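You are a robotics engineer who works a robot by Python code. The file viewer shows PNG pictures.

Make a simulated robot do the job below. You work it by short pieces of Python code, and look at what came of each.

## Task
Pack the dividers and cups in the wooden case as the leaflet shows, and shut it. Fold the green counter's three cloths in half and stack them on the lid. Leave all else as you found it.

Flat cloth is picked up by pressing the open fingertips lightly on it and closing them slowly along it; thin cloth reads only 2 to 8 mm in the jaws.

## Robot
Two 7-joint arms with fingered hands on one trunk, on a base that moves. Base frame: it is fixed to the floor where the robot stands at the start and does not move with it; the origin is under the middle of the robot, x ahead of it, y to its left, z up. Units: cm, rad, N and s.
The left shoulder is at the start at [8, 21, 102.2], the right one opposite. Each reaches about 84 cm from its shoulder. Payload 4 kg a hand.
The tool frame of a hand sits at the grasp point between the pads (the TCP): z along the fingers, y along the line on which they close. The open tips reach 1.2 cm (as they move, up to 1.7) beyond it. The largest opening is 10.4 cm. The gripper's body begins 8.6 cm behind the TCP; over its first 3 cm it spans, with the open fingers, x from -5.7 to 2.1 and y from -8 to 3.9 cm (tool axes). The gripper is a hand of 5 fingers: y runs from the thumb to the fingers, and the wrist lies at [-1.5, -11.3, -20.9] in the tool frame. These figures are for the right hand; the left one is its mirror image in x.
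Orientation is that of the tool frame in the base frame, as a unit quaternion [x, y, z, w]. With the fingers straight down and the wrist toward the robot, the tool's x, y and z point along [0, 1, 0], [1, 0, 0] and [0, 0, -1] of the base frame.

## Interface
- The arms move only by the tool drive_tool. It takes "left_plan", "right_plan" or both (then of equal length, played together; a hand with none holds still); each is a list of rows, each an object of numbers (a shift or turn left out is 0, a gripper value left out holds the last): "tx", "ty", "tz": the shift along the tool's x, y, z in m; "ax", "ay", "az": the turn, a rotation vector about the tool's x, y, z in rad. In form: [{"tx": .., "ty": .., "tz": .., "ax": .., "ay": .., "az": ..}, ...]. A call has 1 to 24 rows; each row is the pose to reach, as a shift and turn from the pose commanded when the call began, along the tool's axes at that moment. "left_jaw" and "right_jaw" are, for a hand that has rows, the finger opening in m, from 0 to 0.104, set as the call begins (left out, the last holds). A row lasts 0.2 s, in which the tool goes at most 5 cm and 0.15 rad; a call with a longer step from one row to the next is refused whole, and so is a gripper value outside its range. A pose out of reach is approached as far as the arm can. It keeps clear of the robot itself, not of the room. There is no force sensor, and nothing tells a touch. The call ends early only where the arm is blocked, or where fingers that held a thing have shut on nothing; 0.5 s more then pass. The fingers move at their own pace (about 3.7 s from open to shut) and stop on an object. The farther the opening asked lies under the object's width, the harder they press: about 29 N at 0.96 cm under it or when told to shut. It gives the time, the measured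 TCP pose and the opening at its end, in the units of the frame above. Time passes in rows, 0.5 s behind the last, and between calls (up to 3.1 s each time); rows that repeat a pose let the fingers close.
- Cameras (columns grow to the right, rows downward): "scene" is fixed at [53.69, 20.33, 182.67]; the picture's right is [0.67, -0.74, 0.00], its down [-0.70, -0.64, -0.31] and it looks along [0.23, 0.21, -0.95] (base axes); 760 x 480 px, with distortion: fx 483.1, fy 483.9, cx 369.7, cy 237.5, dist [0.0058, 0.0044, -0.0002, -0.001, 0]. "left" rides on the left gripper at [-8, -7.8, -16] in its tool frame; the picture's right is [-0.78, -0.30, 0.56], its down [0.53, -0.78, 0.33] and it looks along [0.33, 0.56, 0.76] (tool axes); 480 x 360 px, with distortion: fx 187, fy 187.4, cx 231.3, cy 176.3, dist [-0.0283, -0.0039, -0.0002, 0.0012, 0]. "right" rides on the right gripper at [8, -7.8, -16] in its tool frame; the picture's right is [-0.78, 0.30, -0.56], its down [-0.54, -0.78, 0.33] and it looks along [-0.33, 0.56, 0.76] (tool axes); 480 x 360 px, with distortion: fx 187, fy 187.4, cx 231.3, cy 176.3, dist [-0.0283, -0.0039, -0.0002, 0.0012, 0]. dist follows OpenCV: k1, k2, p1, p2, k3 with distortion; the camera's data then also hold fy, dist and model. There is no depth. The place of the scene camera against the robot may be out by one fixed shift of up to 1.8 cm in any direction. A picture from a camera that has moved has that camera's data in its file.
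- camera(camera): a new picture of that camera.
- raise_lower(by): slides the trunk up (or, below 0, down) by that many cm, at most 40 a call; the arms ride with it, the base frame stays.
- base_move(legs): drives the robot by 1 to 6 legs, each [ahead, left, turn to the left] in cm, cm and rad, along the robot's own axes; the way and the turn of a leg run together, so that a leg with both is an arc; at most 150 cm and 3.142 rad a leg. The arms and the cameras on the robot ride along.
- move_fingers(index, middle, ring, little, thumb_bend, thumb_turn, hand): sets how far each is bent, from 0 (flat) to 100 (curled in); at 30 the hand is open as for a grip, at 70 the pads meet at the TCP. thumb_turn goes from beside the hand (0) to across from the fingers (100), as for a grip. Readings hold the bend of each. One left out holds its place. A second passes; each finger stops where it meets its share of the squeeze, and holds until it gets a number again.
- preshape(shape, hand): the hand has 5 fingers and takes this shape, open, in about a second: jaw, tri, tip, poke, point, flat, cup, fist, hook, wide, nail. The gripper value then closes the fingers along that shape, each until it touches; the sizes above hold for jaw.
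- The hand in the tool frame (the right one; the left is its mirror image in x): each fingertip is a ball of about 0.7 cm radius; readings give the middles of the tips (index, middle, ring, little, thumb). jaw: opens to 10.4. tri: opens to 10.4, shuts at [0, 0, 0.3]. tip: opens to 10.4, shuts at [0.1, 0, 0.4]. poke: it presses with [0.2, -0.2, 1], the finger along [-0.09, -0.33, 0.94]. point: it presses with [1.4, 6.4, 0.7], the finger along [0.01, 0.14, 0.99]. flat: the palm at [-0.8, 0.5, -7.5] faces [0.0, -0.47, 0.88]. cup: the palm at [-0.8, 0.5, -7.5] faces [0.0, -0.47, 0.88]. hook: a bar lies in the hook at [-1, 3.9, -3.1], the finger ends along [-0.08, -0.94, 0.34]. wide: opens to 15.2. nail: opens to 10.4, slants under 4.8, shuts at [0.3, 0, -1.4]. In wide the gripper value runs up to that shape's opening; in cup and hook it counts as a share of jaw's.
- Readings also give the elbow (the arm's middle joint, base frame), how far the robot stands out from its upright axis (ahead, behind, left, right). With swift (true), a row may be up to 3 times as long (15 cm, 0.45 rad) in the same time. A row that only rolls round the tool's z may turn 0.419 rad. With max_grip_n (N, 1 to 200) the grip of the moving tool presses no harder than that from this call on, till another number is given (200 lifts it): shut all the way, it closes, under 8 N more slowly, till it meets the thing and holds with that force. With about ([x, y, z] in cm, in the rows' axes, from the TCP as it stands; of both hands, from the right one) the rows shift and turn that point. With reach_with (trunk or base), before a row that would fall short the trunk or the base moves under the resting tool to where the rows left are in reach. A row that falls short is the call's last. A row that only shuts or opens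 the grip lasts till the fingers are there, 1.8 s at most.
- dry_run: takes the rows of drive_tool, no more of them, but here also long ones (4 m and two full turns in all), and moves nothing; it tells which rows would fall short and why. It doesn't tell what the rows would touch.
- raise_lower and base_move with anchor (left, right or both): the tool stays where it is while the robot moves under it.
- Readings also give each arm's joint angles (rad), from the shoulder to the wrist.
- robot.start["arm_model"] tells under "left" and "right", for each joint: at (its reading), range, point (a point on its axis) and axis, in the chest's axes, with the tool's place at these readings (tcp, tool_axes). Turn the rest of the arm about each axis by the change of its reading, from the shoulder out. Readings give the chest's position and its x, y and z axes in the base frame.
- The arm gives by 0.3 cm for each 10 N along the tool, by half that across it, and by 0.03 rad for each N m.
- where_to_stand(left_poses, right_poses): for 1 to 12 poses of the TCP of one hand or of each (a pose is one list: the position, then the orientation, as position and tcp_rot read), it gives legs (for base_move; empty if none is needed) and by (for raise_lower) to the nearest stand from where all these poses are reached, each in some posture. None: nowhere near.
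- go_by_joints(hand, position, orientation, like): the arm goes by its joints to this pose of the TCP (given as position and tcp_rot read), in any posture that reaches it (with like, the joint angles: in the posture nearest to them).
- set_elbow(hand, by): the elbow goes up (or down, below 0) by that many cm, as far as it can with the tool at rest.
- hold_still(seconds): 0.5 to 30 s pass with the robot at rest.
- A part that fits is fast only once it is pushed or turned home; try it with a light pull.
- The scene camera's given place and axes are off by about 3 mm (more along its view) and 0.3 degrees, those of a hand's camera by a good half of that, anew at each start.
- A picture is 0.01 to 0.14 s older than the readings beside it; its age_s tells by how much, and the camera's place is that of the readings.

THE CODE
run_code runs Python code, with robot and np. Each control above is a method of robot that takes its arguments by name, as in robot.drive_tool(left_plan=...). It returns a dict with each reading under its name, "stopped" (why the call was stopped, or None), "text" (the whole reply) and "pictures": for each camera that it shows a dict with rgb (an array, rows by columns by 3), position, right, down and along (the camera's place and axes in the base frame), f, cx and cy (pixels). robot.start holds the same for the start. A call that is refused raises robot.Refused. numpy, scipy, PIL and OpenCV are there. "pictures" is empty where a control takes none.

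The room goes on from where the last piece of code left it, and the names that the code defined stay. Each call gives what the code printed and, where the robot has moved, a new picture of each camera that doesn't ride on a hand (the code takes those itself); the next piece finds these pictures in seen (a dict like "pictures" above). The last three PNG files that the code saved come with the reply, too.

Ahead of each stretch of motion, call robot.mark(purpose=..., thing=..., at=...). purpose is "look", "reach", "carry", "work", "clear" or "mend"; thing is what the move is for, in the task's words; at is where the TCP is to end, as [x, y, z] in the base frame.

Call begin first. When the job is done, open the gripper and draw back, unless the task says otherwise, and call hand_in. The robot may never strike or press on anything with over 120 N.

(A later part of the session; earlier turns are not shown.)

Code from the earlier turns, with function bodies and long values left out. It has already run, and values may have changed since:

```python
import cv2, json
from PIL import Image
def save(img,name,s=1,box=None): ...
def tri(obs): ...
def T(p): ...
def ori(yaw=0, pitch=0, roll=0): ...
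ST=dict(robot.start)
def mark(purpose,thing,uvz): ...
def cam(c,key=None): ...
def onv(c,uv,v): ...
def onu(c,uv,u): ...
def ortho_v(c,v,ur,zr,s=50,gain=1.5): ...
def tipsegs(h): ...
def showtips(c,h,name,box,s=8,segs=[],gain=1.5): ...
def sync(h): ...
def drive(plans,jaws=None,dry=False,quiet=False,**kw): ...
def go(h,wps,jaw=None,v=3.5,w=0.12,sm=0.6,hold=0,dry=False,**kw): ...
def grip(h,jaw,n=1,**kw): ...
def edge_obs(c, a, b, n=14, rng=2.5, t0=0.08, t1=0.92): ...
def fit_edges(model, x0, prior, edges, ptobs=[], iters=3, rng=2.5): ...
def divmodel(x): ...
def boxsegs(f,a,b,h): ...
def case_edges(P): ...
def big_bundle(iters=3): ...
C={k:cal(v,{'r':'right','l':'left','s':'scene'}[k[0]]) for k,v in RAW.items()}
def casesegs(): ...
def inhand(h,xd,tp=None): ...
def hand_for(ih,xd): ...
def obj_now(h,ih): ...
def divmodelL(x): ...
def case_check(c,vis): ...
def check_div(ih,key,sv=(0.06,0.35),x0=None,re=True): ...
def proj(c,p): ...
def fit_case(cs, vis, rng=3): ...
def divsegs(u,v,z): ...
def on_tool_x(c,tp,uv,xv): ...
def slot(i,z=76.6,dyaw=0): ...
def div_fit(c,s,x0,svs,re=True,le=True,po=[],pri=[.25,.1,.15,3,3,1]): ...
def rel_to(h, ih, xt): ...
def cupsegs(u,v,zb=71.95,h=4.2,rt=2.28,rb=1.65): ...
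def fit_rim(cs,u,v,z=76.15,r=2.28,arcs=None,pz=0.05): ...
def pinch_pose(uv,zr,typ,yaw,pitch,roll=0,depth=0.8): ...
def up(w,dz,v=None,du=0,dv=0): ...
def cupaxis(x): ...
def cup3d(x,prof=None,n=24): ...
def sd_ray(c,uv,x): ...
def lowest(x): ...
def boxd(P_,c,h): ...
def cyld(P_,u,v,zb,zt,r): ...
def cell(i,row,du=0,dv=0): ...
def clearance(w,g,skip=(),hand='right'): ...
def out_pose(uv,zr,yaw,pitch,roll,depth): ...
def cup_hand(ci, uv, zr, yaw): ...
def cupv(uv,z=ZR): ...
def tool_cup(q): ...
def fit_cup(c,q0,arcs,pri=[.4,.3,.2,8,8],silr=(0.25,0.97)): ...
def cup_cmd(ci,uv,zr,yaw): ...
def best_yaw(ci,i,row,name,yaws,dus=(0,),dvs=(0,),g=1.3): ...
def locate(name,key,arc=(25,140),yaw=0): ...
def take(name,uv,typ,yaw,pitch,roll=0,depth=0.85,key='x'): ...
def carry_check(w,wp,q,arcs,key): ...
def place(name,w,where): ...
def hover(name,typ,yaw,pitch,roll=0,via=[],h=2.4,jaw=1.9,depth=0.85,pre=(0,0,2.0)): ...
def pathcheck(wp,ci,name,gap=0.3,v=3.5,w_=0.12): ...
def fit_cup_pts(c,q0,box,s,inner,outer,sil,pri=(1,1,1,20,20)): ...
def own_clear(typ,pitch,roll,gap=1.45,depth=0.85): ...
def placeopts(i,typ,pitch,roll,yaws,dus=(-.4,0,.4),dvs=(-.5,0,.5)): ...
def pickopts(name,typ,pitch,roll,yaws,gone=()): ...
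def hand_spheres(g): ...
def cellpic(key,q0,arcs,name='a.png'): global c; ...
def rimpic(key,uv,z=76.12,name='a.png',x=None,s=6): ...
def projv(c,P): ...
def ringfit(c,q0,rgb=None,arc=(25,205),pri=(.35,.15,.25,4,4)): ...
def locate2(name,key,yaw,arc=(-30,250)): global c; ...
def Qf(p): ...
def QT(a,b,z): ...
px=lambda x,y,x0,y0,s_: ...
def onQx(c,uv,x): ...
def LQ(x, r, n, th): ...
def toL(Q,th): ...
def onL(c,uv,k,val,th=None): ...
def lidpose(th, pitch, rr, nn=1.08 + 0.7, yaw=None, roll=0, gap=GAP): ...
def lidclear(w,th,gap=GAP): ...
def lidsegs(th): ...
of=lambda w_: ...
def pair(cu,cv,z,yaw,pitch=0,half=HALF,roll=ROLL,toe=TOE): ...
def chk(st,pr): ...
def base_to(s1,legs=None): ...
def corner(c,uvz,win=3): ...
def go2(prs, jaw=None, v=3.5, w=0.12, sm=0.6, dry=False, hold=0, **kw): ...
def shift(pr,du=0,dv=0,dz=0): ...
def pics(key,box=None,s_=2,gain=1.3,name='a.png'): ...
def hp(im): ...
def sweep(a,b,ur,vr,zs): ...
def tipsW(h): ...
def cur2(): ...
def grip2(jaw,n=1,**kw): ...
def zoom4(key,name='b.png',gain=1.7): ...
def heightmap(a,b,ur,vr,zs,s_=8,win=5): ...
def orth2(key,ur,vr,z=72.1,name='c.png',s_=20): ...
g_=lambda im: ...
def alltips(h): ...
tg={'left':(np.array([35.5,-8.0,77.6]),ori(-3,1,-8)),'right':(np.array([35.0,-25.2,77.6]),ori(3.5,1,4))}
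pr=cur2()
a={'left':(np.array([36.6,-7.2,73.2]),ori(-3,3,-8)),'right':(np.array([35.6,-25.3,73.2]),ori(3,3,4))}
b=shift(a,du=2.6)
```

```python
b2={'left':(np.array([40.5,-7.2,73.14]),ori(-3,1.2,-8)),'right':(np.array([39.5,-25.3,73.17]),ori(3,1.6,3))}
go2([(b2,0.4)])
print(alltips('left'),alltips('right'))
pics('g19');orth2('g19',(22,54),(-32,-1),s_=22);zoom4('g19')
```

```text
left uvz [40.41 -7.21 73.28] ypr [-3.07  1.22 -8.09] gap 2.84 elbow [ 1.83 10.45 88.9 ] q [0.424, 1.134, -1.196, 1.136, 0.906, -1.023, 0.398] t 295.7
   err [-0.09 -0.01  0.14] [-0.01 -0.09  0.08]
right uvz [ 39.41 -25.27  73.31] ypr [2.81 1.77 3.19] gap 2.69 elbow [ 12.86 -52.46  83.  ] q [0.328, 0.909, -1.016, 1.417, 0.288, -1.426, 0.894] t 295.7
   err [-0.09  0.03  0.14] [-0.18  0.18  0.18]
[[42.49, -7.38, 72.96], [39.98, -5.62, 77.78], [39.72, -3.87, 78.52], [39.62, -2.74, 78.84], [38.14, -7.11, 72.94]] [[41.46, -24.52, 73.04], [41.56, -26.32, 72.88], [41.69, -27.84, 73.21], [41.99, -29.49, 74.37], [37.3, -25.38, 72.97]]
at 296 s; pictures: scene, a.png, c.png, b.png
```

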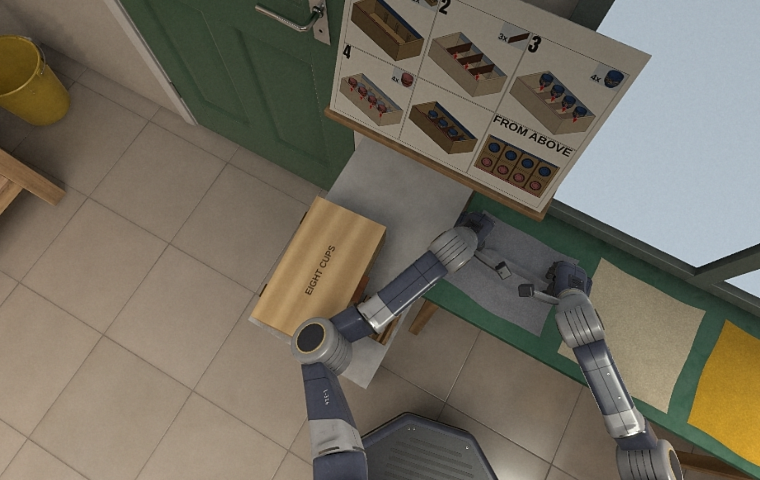

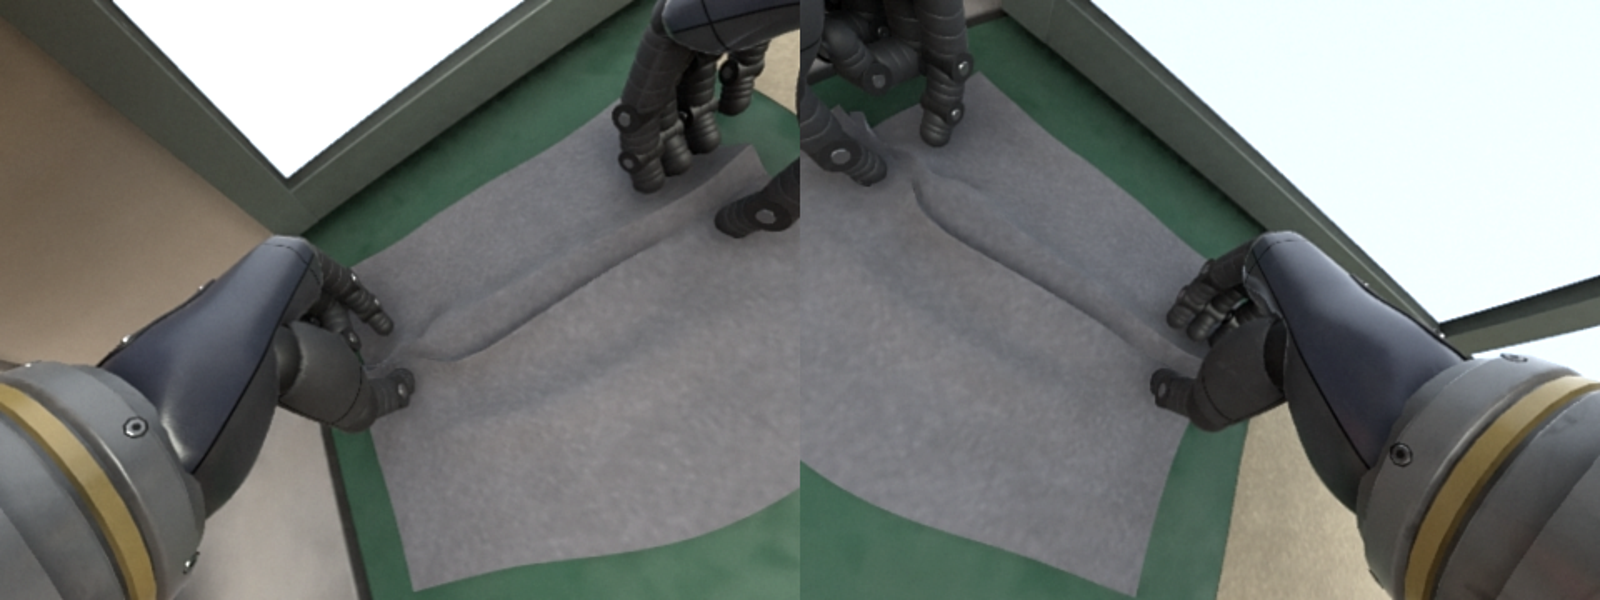

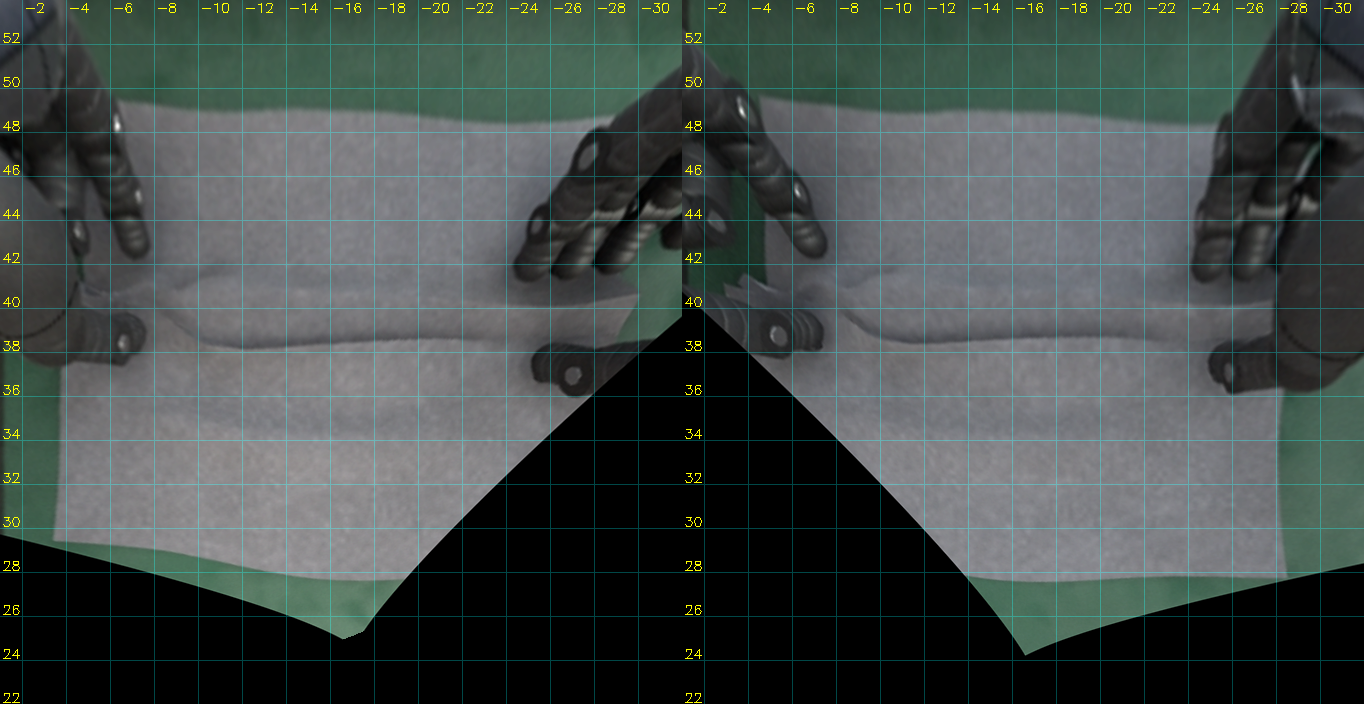

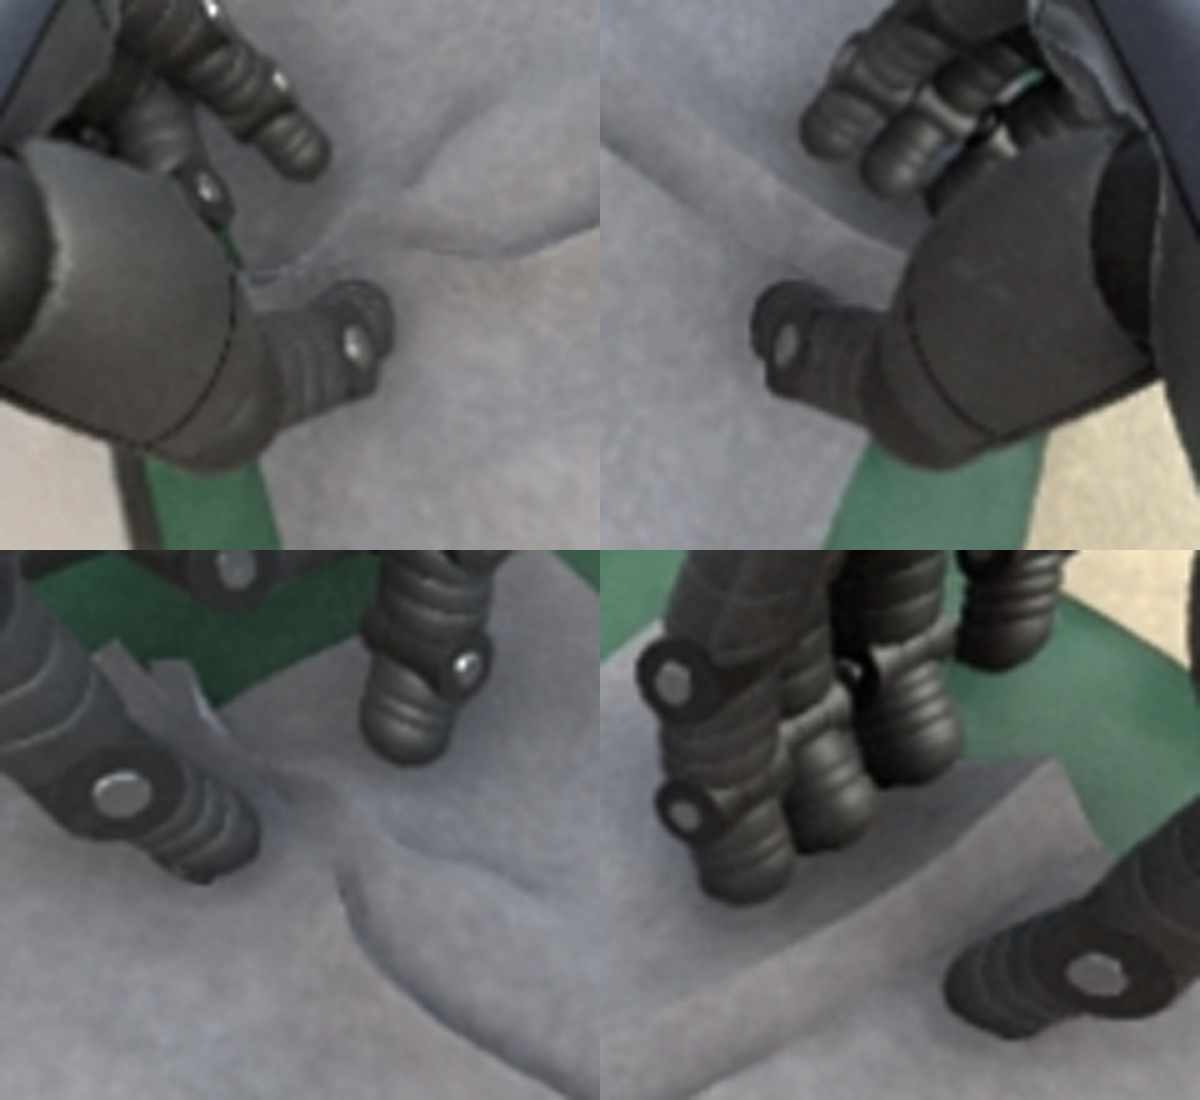

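```python
b3={'left':(np.array([40.3,-7.2,73.17]),ori(-3,0,-8)),'right':(np.array([39.35,-25.3,73.22]),ori(3,0.5,1.5))}
go2([(b3,0.3)],jaw=0,max_grip_n=9,hold=1)
print(alltips('left'),alltips('right'),ST['left_bend'],ST['right_bend'])
pics('g20');zoom4('g20')
```

```text
left uvz [40.27 -7.21 73.3 ] ypr [-2.99  0.1  -7.83] gap 0.0 elbow [ 2.07 10.6  89.5 ] q [0.422, 1.154, -1.218, 1.131, 0.927, -1.033, 0.41] t 297.3
   err [-0.03 -0.01  0.13] [-0.1   0.17  0.01]
right uvz [ 39.38 -25.29  73.4 ] ypr [2.76 0.82 1.76] gap 0.0 elbow [ 13.14 -52.11  83.4 ] q [0.312, 0.927, -1.014, 1.403, 0.295, -1.452, 0.888] t 297.3
   err [0.03 0.01 0.18] [-0.33  0.26  0.23]
[[40.71, -7.56, 72.81], [40.05, -5.71, 77.76], [39.67, -3.91, 78.57], [39.58, -2.78, 78.9], [39.31, -7.22, 72.93]] [[39.75, -24.7, 73.04], [40.22, -26.3, 72.96], [40.14, -27.96, 73.23], [40.26, -29.59, 74.47], [38.0, -25.33, 73.01]] [68.0, 93.0, 95.0, 96.0, 70.0, 100.0] [70.0, 70.0, 70.0, 71.0, 68.0, 100.0]
at 298 s; pictures: scene, a.png, b.png
```

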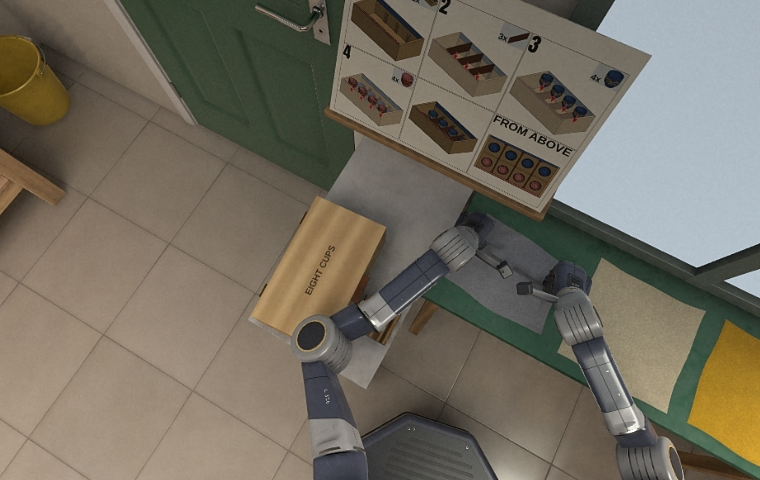

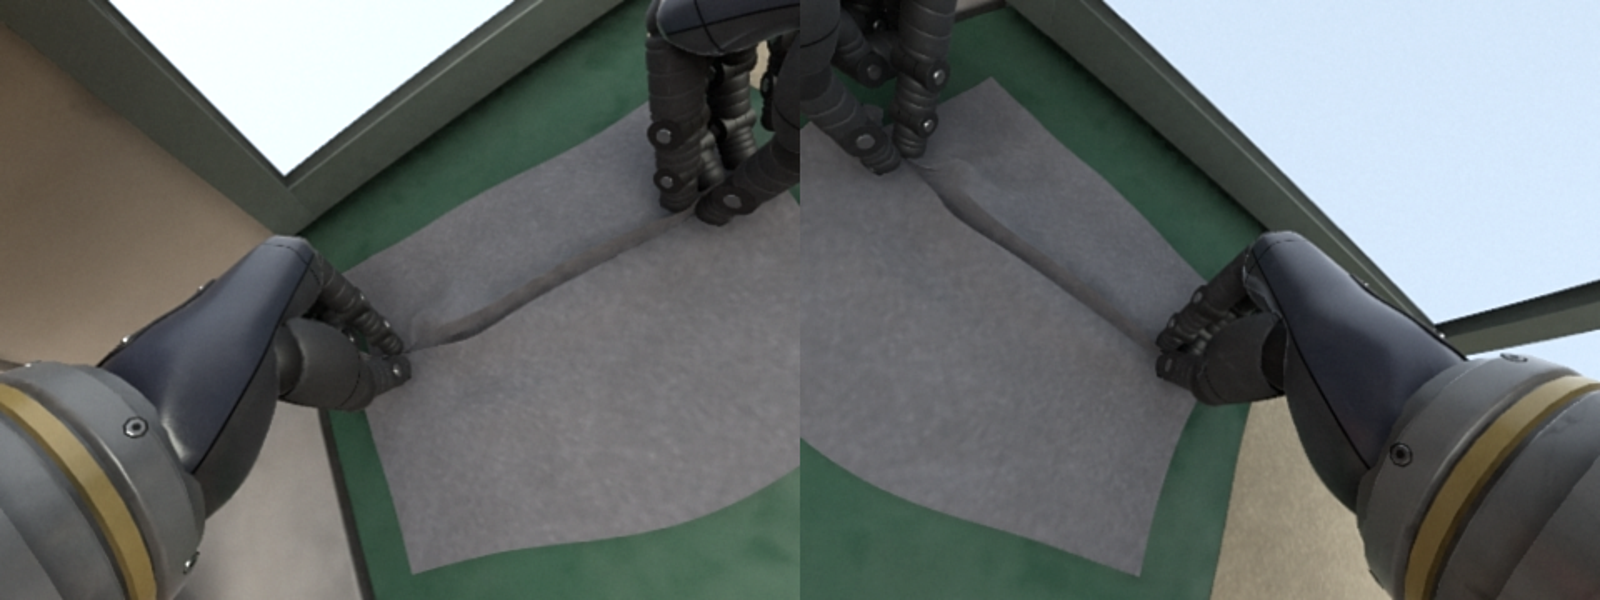

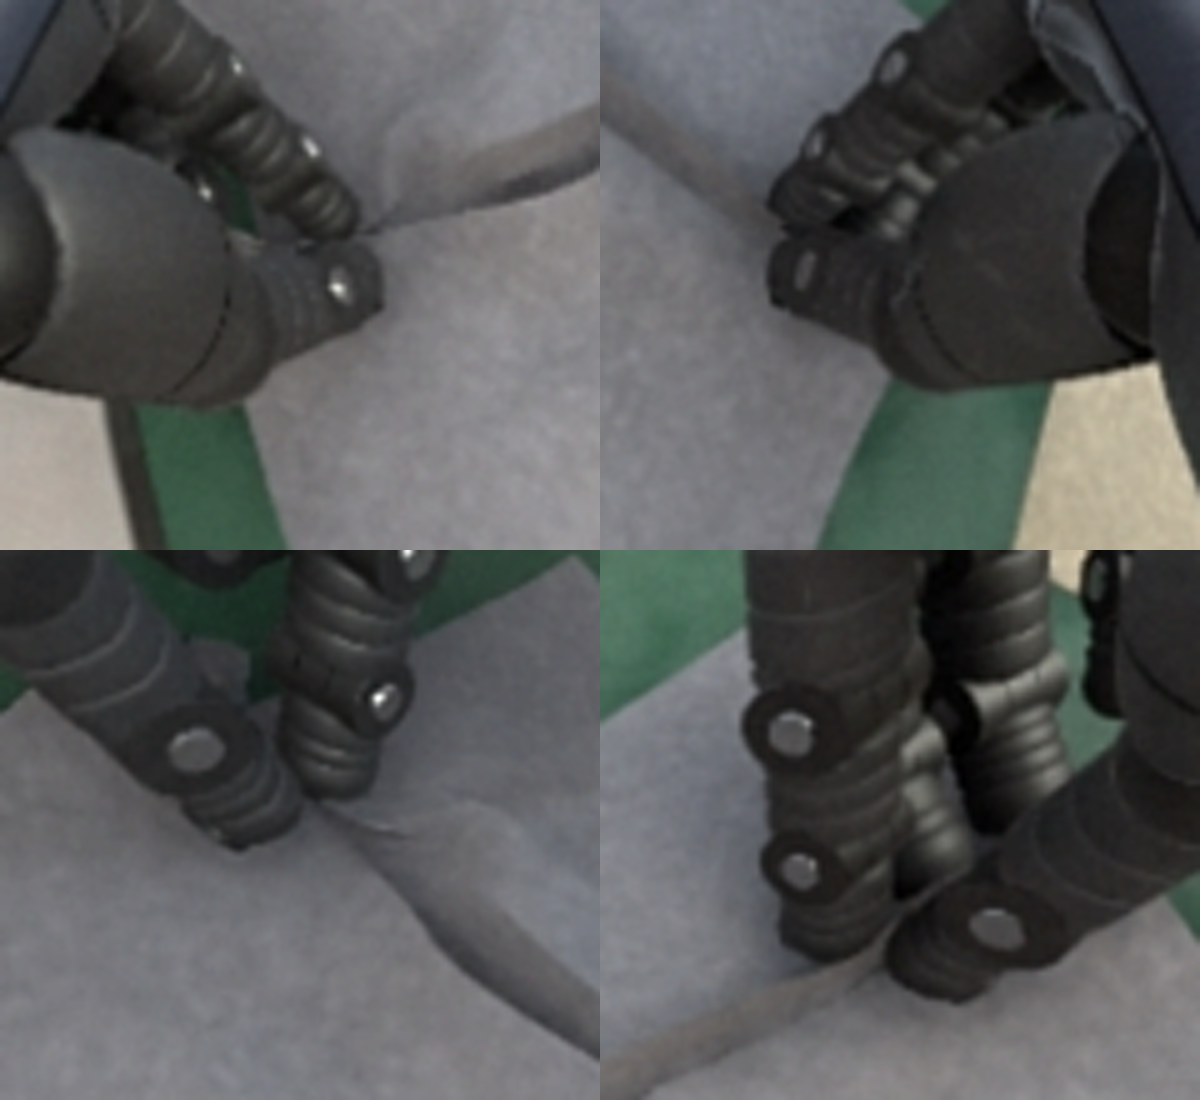

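```python
go2([(shift(b3,dz=3.5),0.6)])
print(alltips('left'),alltips('right'),ST['left_bend'],ST['right_bend'])
pics('g21');zoom4('g21');orth2('g21',(22,54),(-32,-1),s_=22)
```

```text
left uvz [40.28 -7.18 76.7 ] ypr [-2.99  0.1  -7.83] gap 0.0 elbow [ 2.65 10.87 90.9 ] q [0.422, 1.208, -1.18, 1.162, 0.951, -1.107, 0.419] t 300.2
   err [-0.02  0.02  0.03] [-0.1   0.17  0.01]
right uvz [ 39.3  -25.26  76.78] ypr [2.76 0.66 1.79] gap 0.0 elbow [ 14.5  -52.04  85.  ] q [0.305, 0.998, -0.991, 1.433, 0.349, -1.529, 0.887] t 300.2
   err [-0.05  0.04  0.06] [-0.17  0.29  0.24]
[[40.82, -7.34, 76.32], [40.17, -5.48, 82.31], [39.99, -3.79, 82.93], [39.86, -2.62, 83.22], [39.31, -7.16, 76.42]] [[39.6, -24.53, 76.42], [39.51, -26.35, 76.39], [39.35, -27.93, 76.61], [39.65, -29.56, 77.82], [38.43, -25.28, 76.39]] [69.0, 100.0, 100.0, 100.0, 70.0, 100.0] [70.0, 71.0, 72.0, 72.0, 70.0, 100.0]
at 300 s; pictures: scene, a.png, b.png, c.png
```

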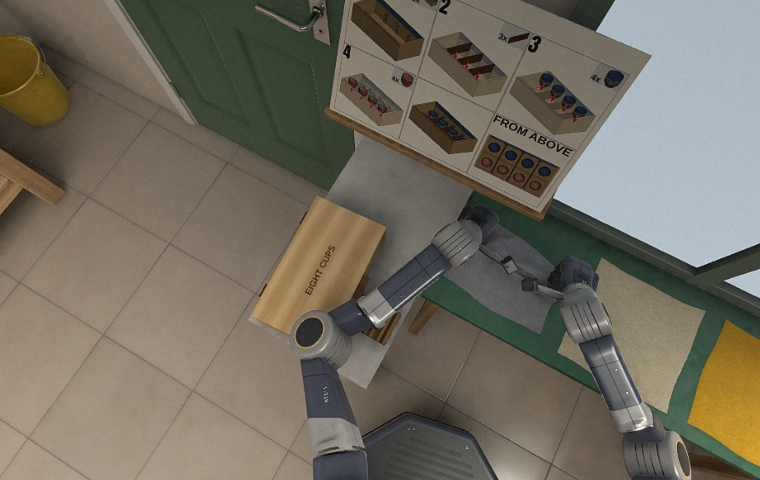

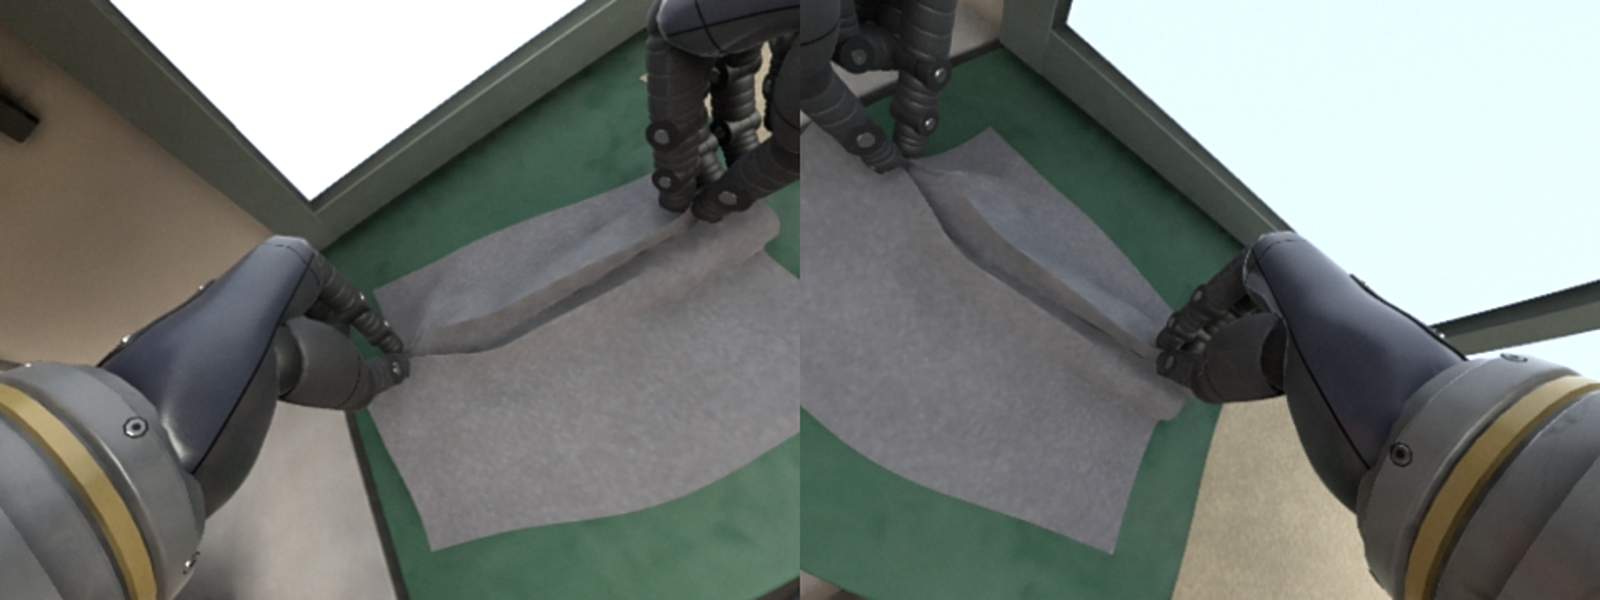

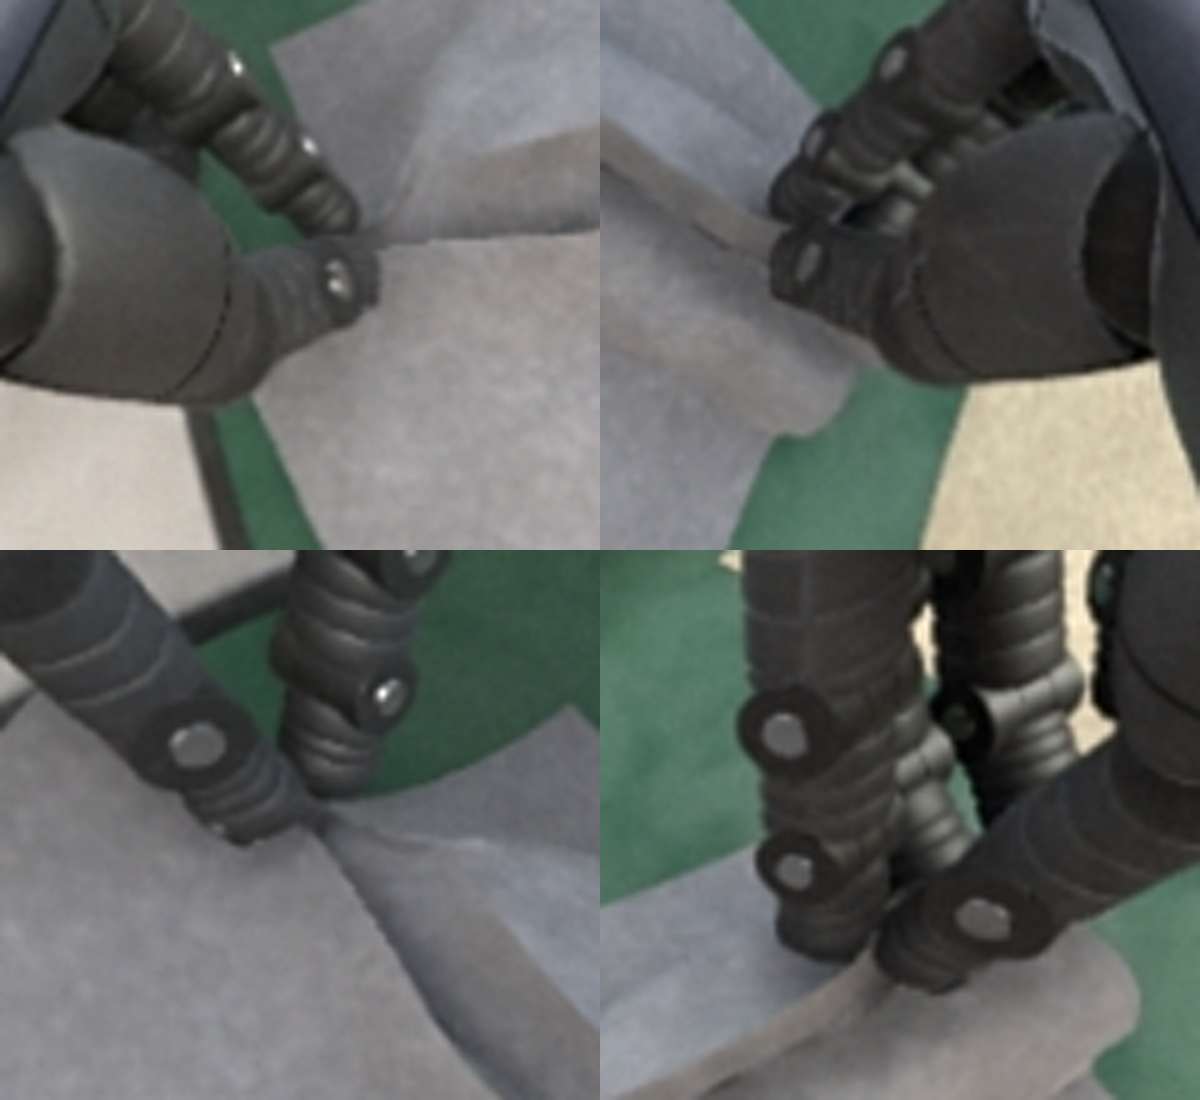

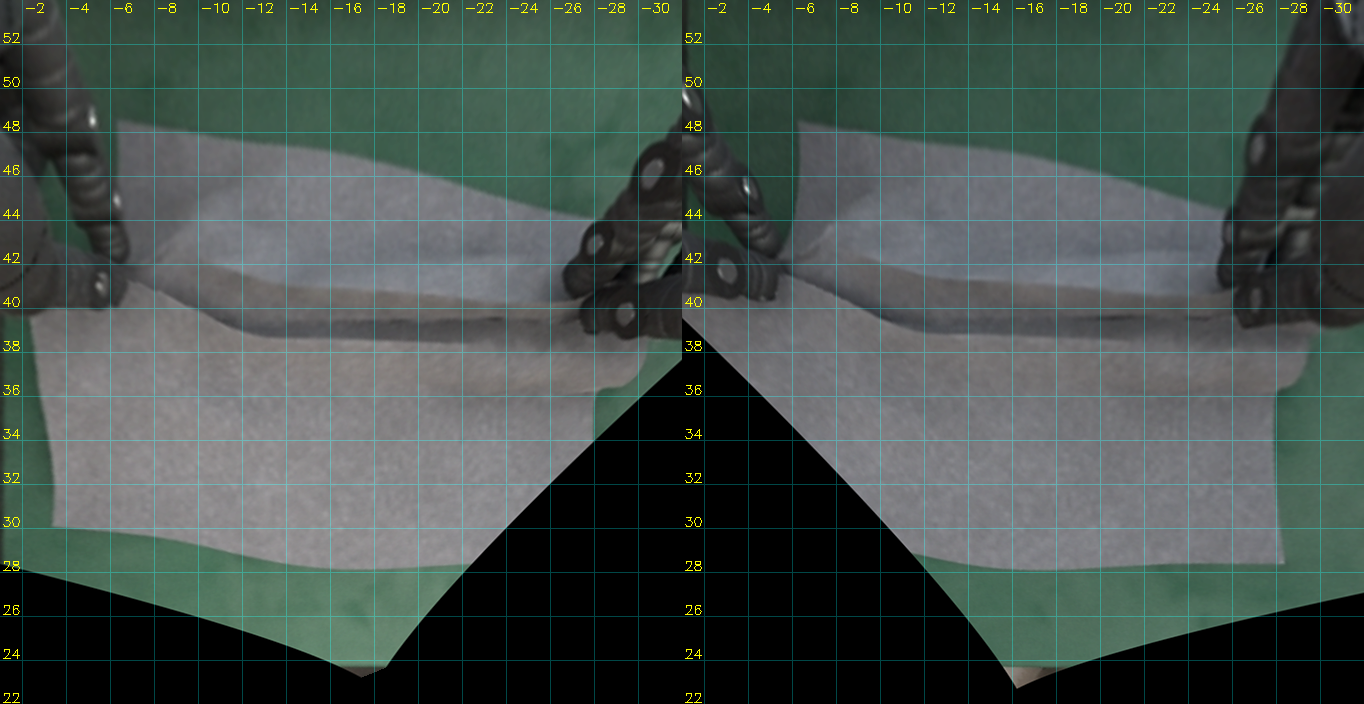

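```python
mark('work','grey cloth',(33,-25.5,89))
pr=cur2()
tg={'left':(np.array([33.5,-6.9,89.5]),ori(-3,14,-8)),'right':(np.array([33.0,-25.5,89.5]),ori(3,14,3))}
go2([(shift(pr,dz=4,du=-0.8),1.2),(tg,1.6)])
pics('g22');s=cam('scene','s_g22');C['s_g22']=s;save(np.clip(s['rgb']*1.5,0,255).astype('u1'),'b.png',5,(420,200,620,380))
```

```text
left uvz [33.43 -6.89 89.48] ypr [-3.17 14.08 -7.92] gap 0.0 elbow [-2.1  15.92 92.2 ] q [0.672, 1.26, -1.096, 1.695, 0.901, -1.236, 0.606] t 303.1
   err [-0.07  0.01 -0.02] [-0.06  0.04  0.18]
right uvz [ 33.01 -25.44  89.5 ] ypr [ 2.89 14.03  2.76] gap 0.0 elbow [ 16.32 -52.16  88.1 ] q [0.302, 1.117, -0.956, 1.838, 0.286, -1.836, 0.99] t 303.1
   err [0.01 0.06 0.  ] [-0.03 -0.27  0.1 ]
at 305 s; pictures: scene, a.png, b.png
```

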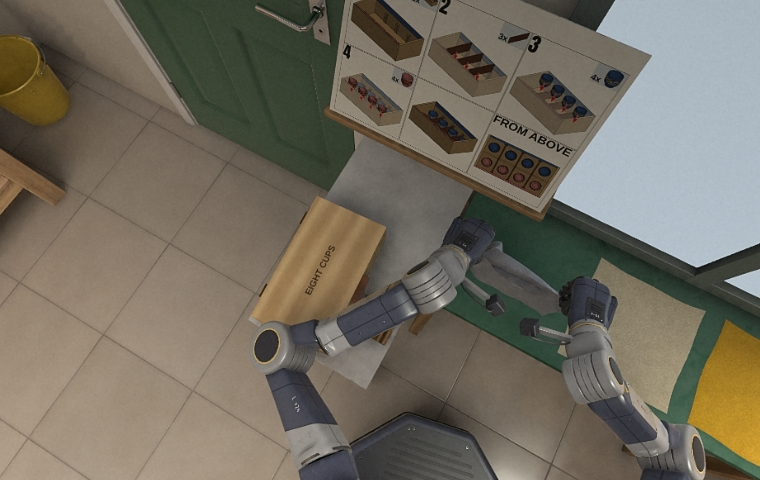

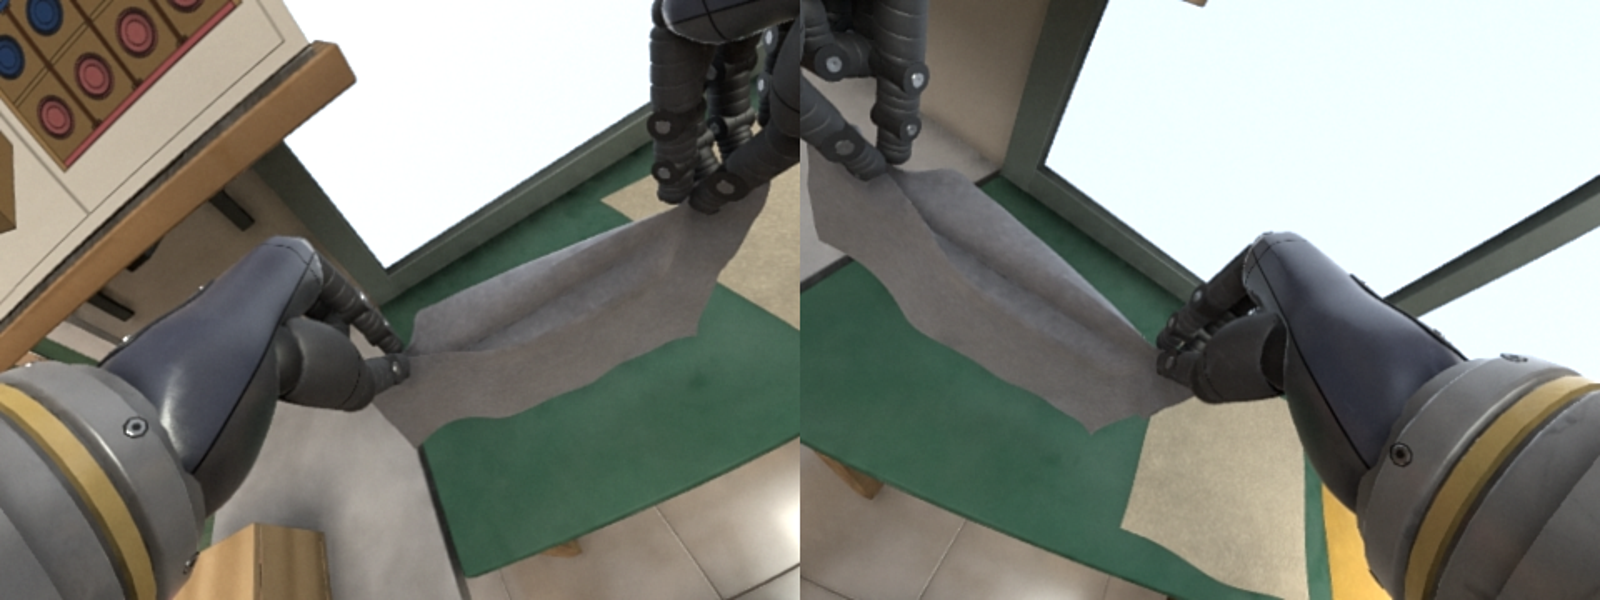

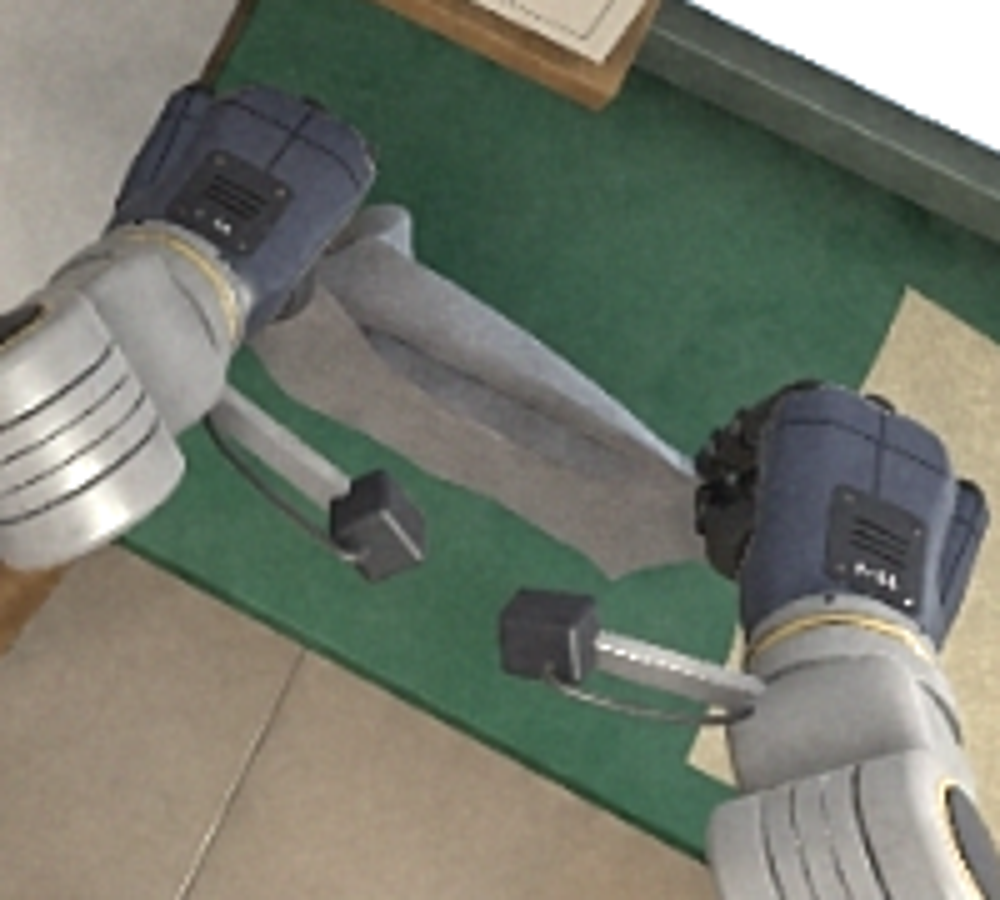

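```python
def P2(x,y): return (np.array([(x%800+.5)*0.6-.5,(y+.5)*0.6-.5]))
for nm,a_,b_ in [('near left',(419,448),(817,238)),('near right',(697,335),(1090,436)),('near mid',(478,417),(915,325))]:
    p,e=tri([(C['lg22'],P2(*a_)),(C['rg22'],P2(*b_))]);print(nm,T(p),e)
p,e=tri([(C['lg22'],P2(697,335)),(C['rg22'],P2(1090,436)),(s,px(612,579,420,200,5))]);print(T(p),e)
g_=lambda im:np.clip((im.astype(float)-10)*2.0,0,255).astype('u1')
Image.fromarray(np.vstack([cv2.resize(g_(C['lg22']['rgb'])[95:280,210:480],None,fx=4,fy=4,interpolation=cv2.INTER_CUBIC),cv2.resize(g_(C['rg22']['rgb'])[85:270,0:270],None,fx=4,fy=4,interpolation=cv2.INTER_CUBIC)])).save('a.png')
```

```text
near left [31.42 -3.84 80.99] [array([-0.8, -3.9]), array([-4.8,  2.6])]
near right [ 31.54 -26.48  74.68] [array([-0.3, -0.3]), array([-0.2,  0.3])]
near mid [36.63 -6.93 66.66] [array([1. , 1.8]), array([ 1.6, -1.8])]
[ 31.82 -26.68  74.21] [array([-1.3, -0.9]), array([ 0.6, -0.2]), array([-0.6,  0.8])]
at 305 s; pictures: a.png
```

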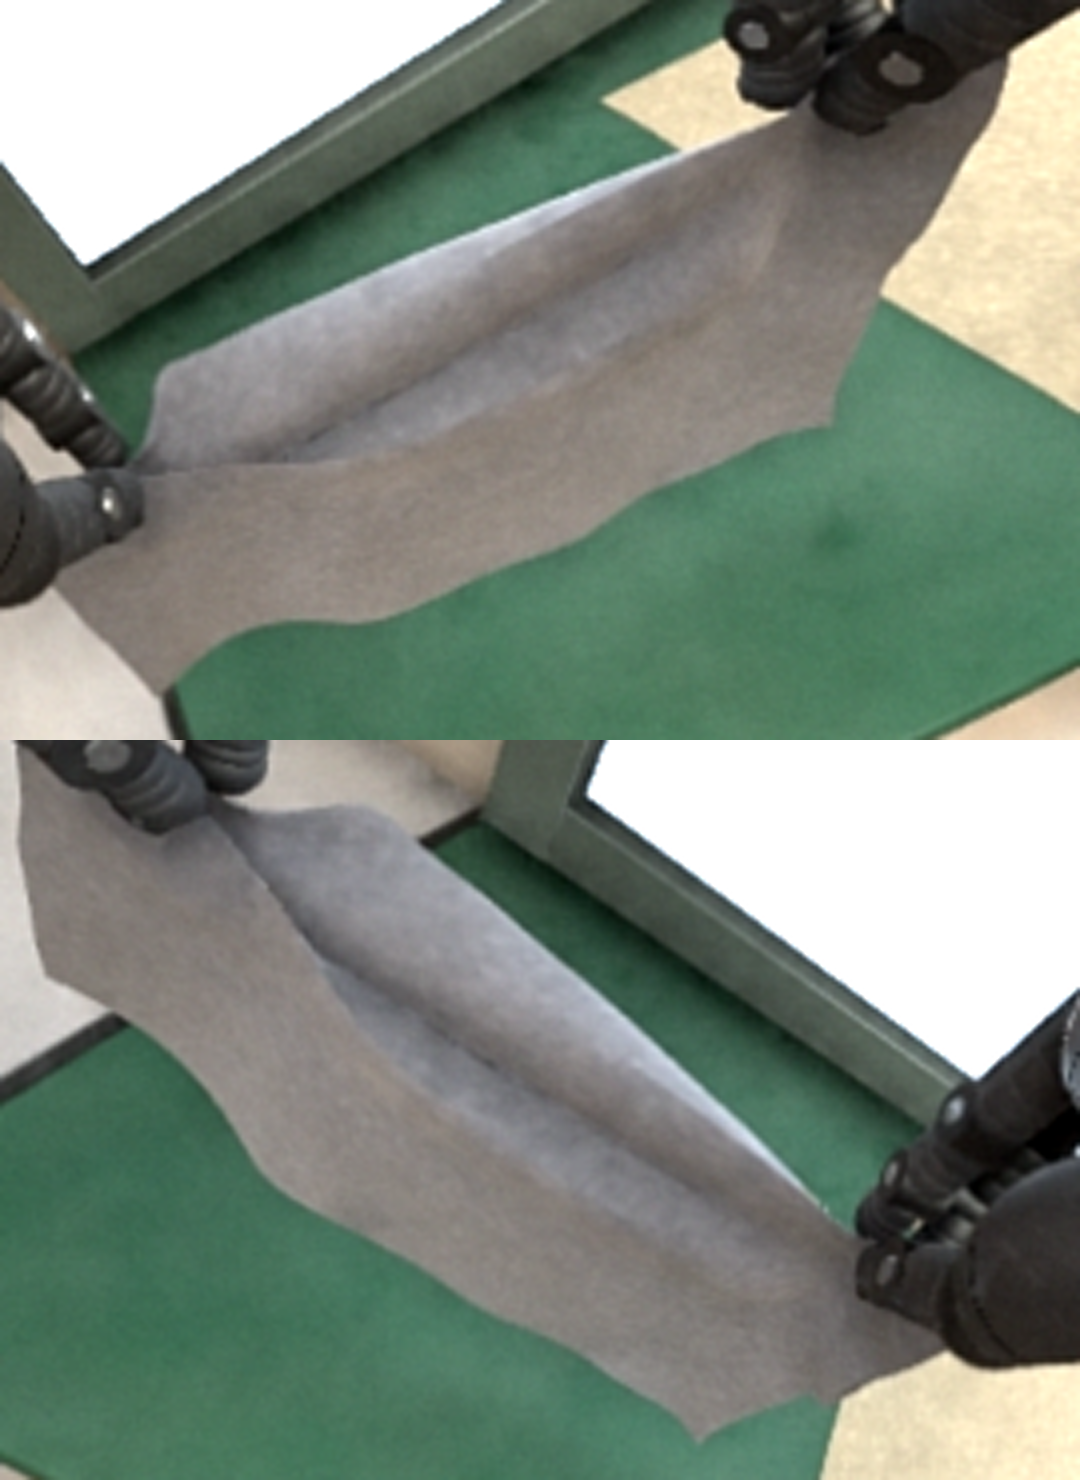

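```python
mark('mend','grey cloth',(40,-25.5,75))
def LR(ul,ur,z,pitch,vl=-6.9,vr=-25.5): return {'left':(np.array([ul,vl,z]),ori(-3,pitch,-8)),'right':(np.array([ur,vr,z]),ori(3,pitch,3))}
go2([(LR(34.8,34.8,87.3,12),1.0),(LR(40,40.3,82.5,4),1.0),(LR(39.5,39.8,80.2,0),0.7)])
pics('g23');s=cam('scene','s_g23');C['s_g23']=s;save(np.clip(s['rgb']*1.5,0,255).astype('u1'),'b.png',5,(420,200,620,380))
```

```text
left uvz [39.44 -6.92 80.22] ypr [-2.83  0.17 -7.75] gap 0.0 elbow [ 2.64 11.7  92.2 ] q [0.445, 1.26, -1.148, 1.22, 0.981, -1.185, 0.44] t 308.1
   err [-0.06 -0.02  0.02] [-0.19  0.25 -0.15]
right uvz [ 39.83 -25.51  80.17] ypr [2.86 0.19 3.  ] gap 0.0 elbow [ 15.49 -51.75  86.5 ] q [0.291, 1.061, -0.925, 1.428, 0.407, -1.585, 0.852] t 308.1
   err [ 0.03 -0.01 -0.03] [-0.19  0.    0.13]
at 308 s; pictures: scene, a.png, b.png
```

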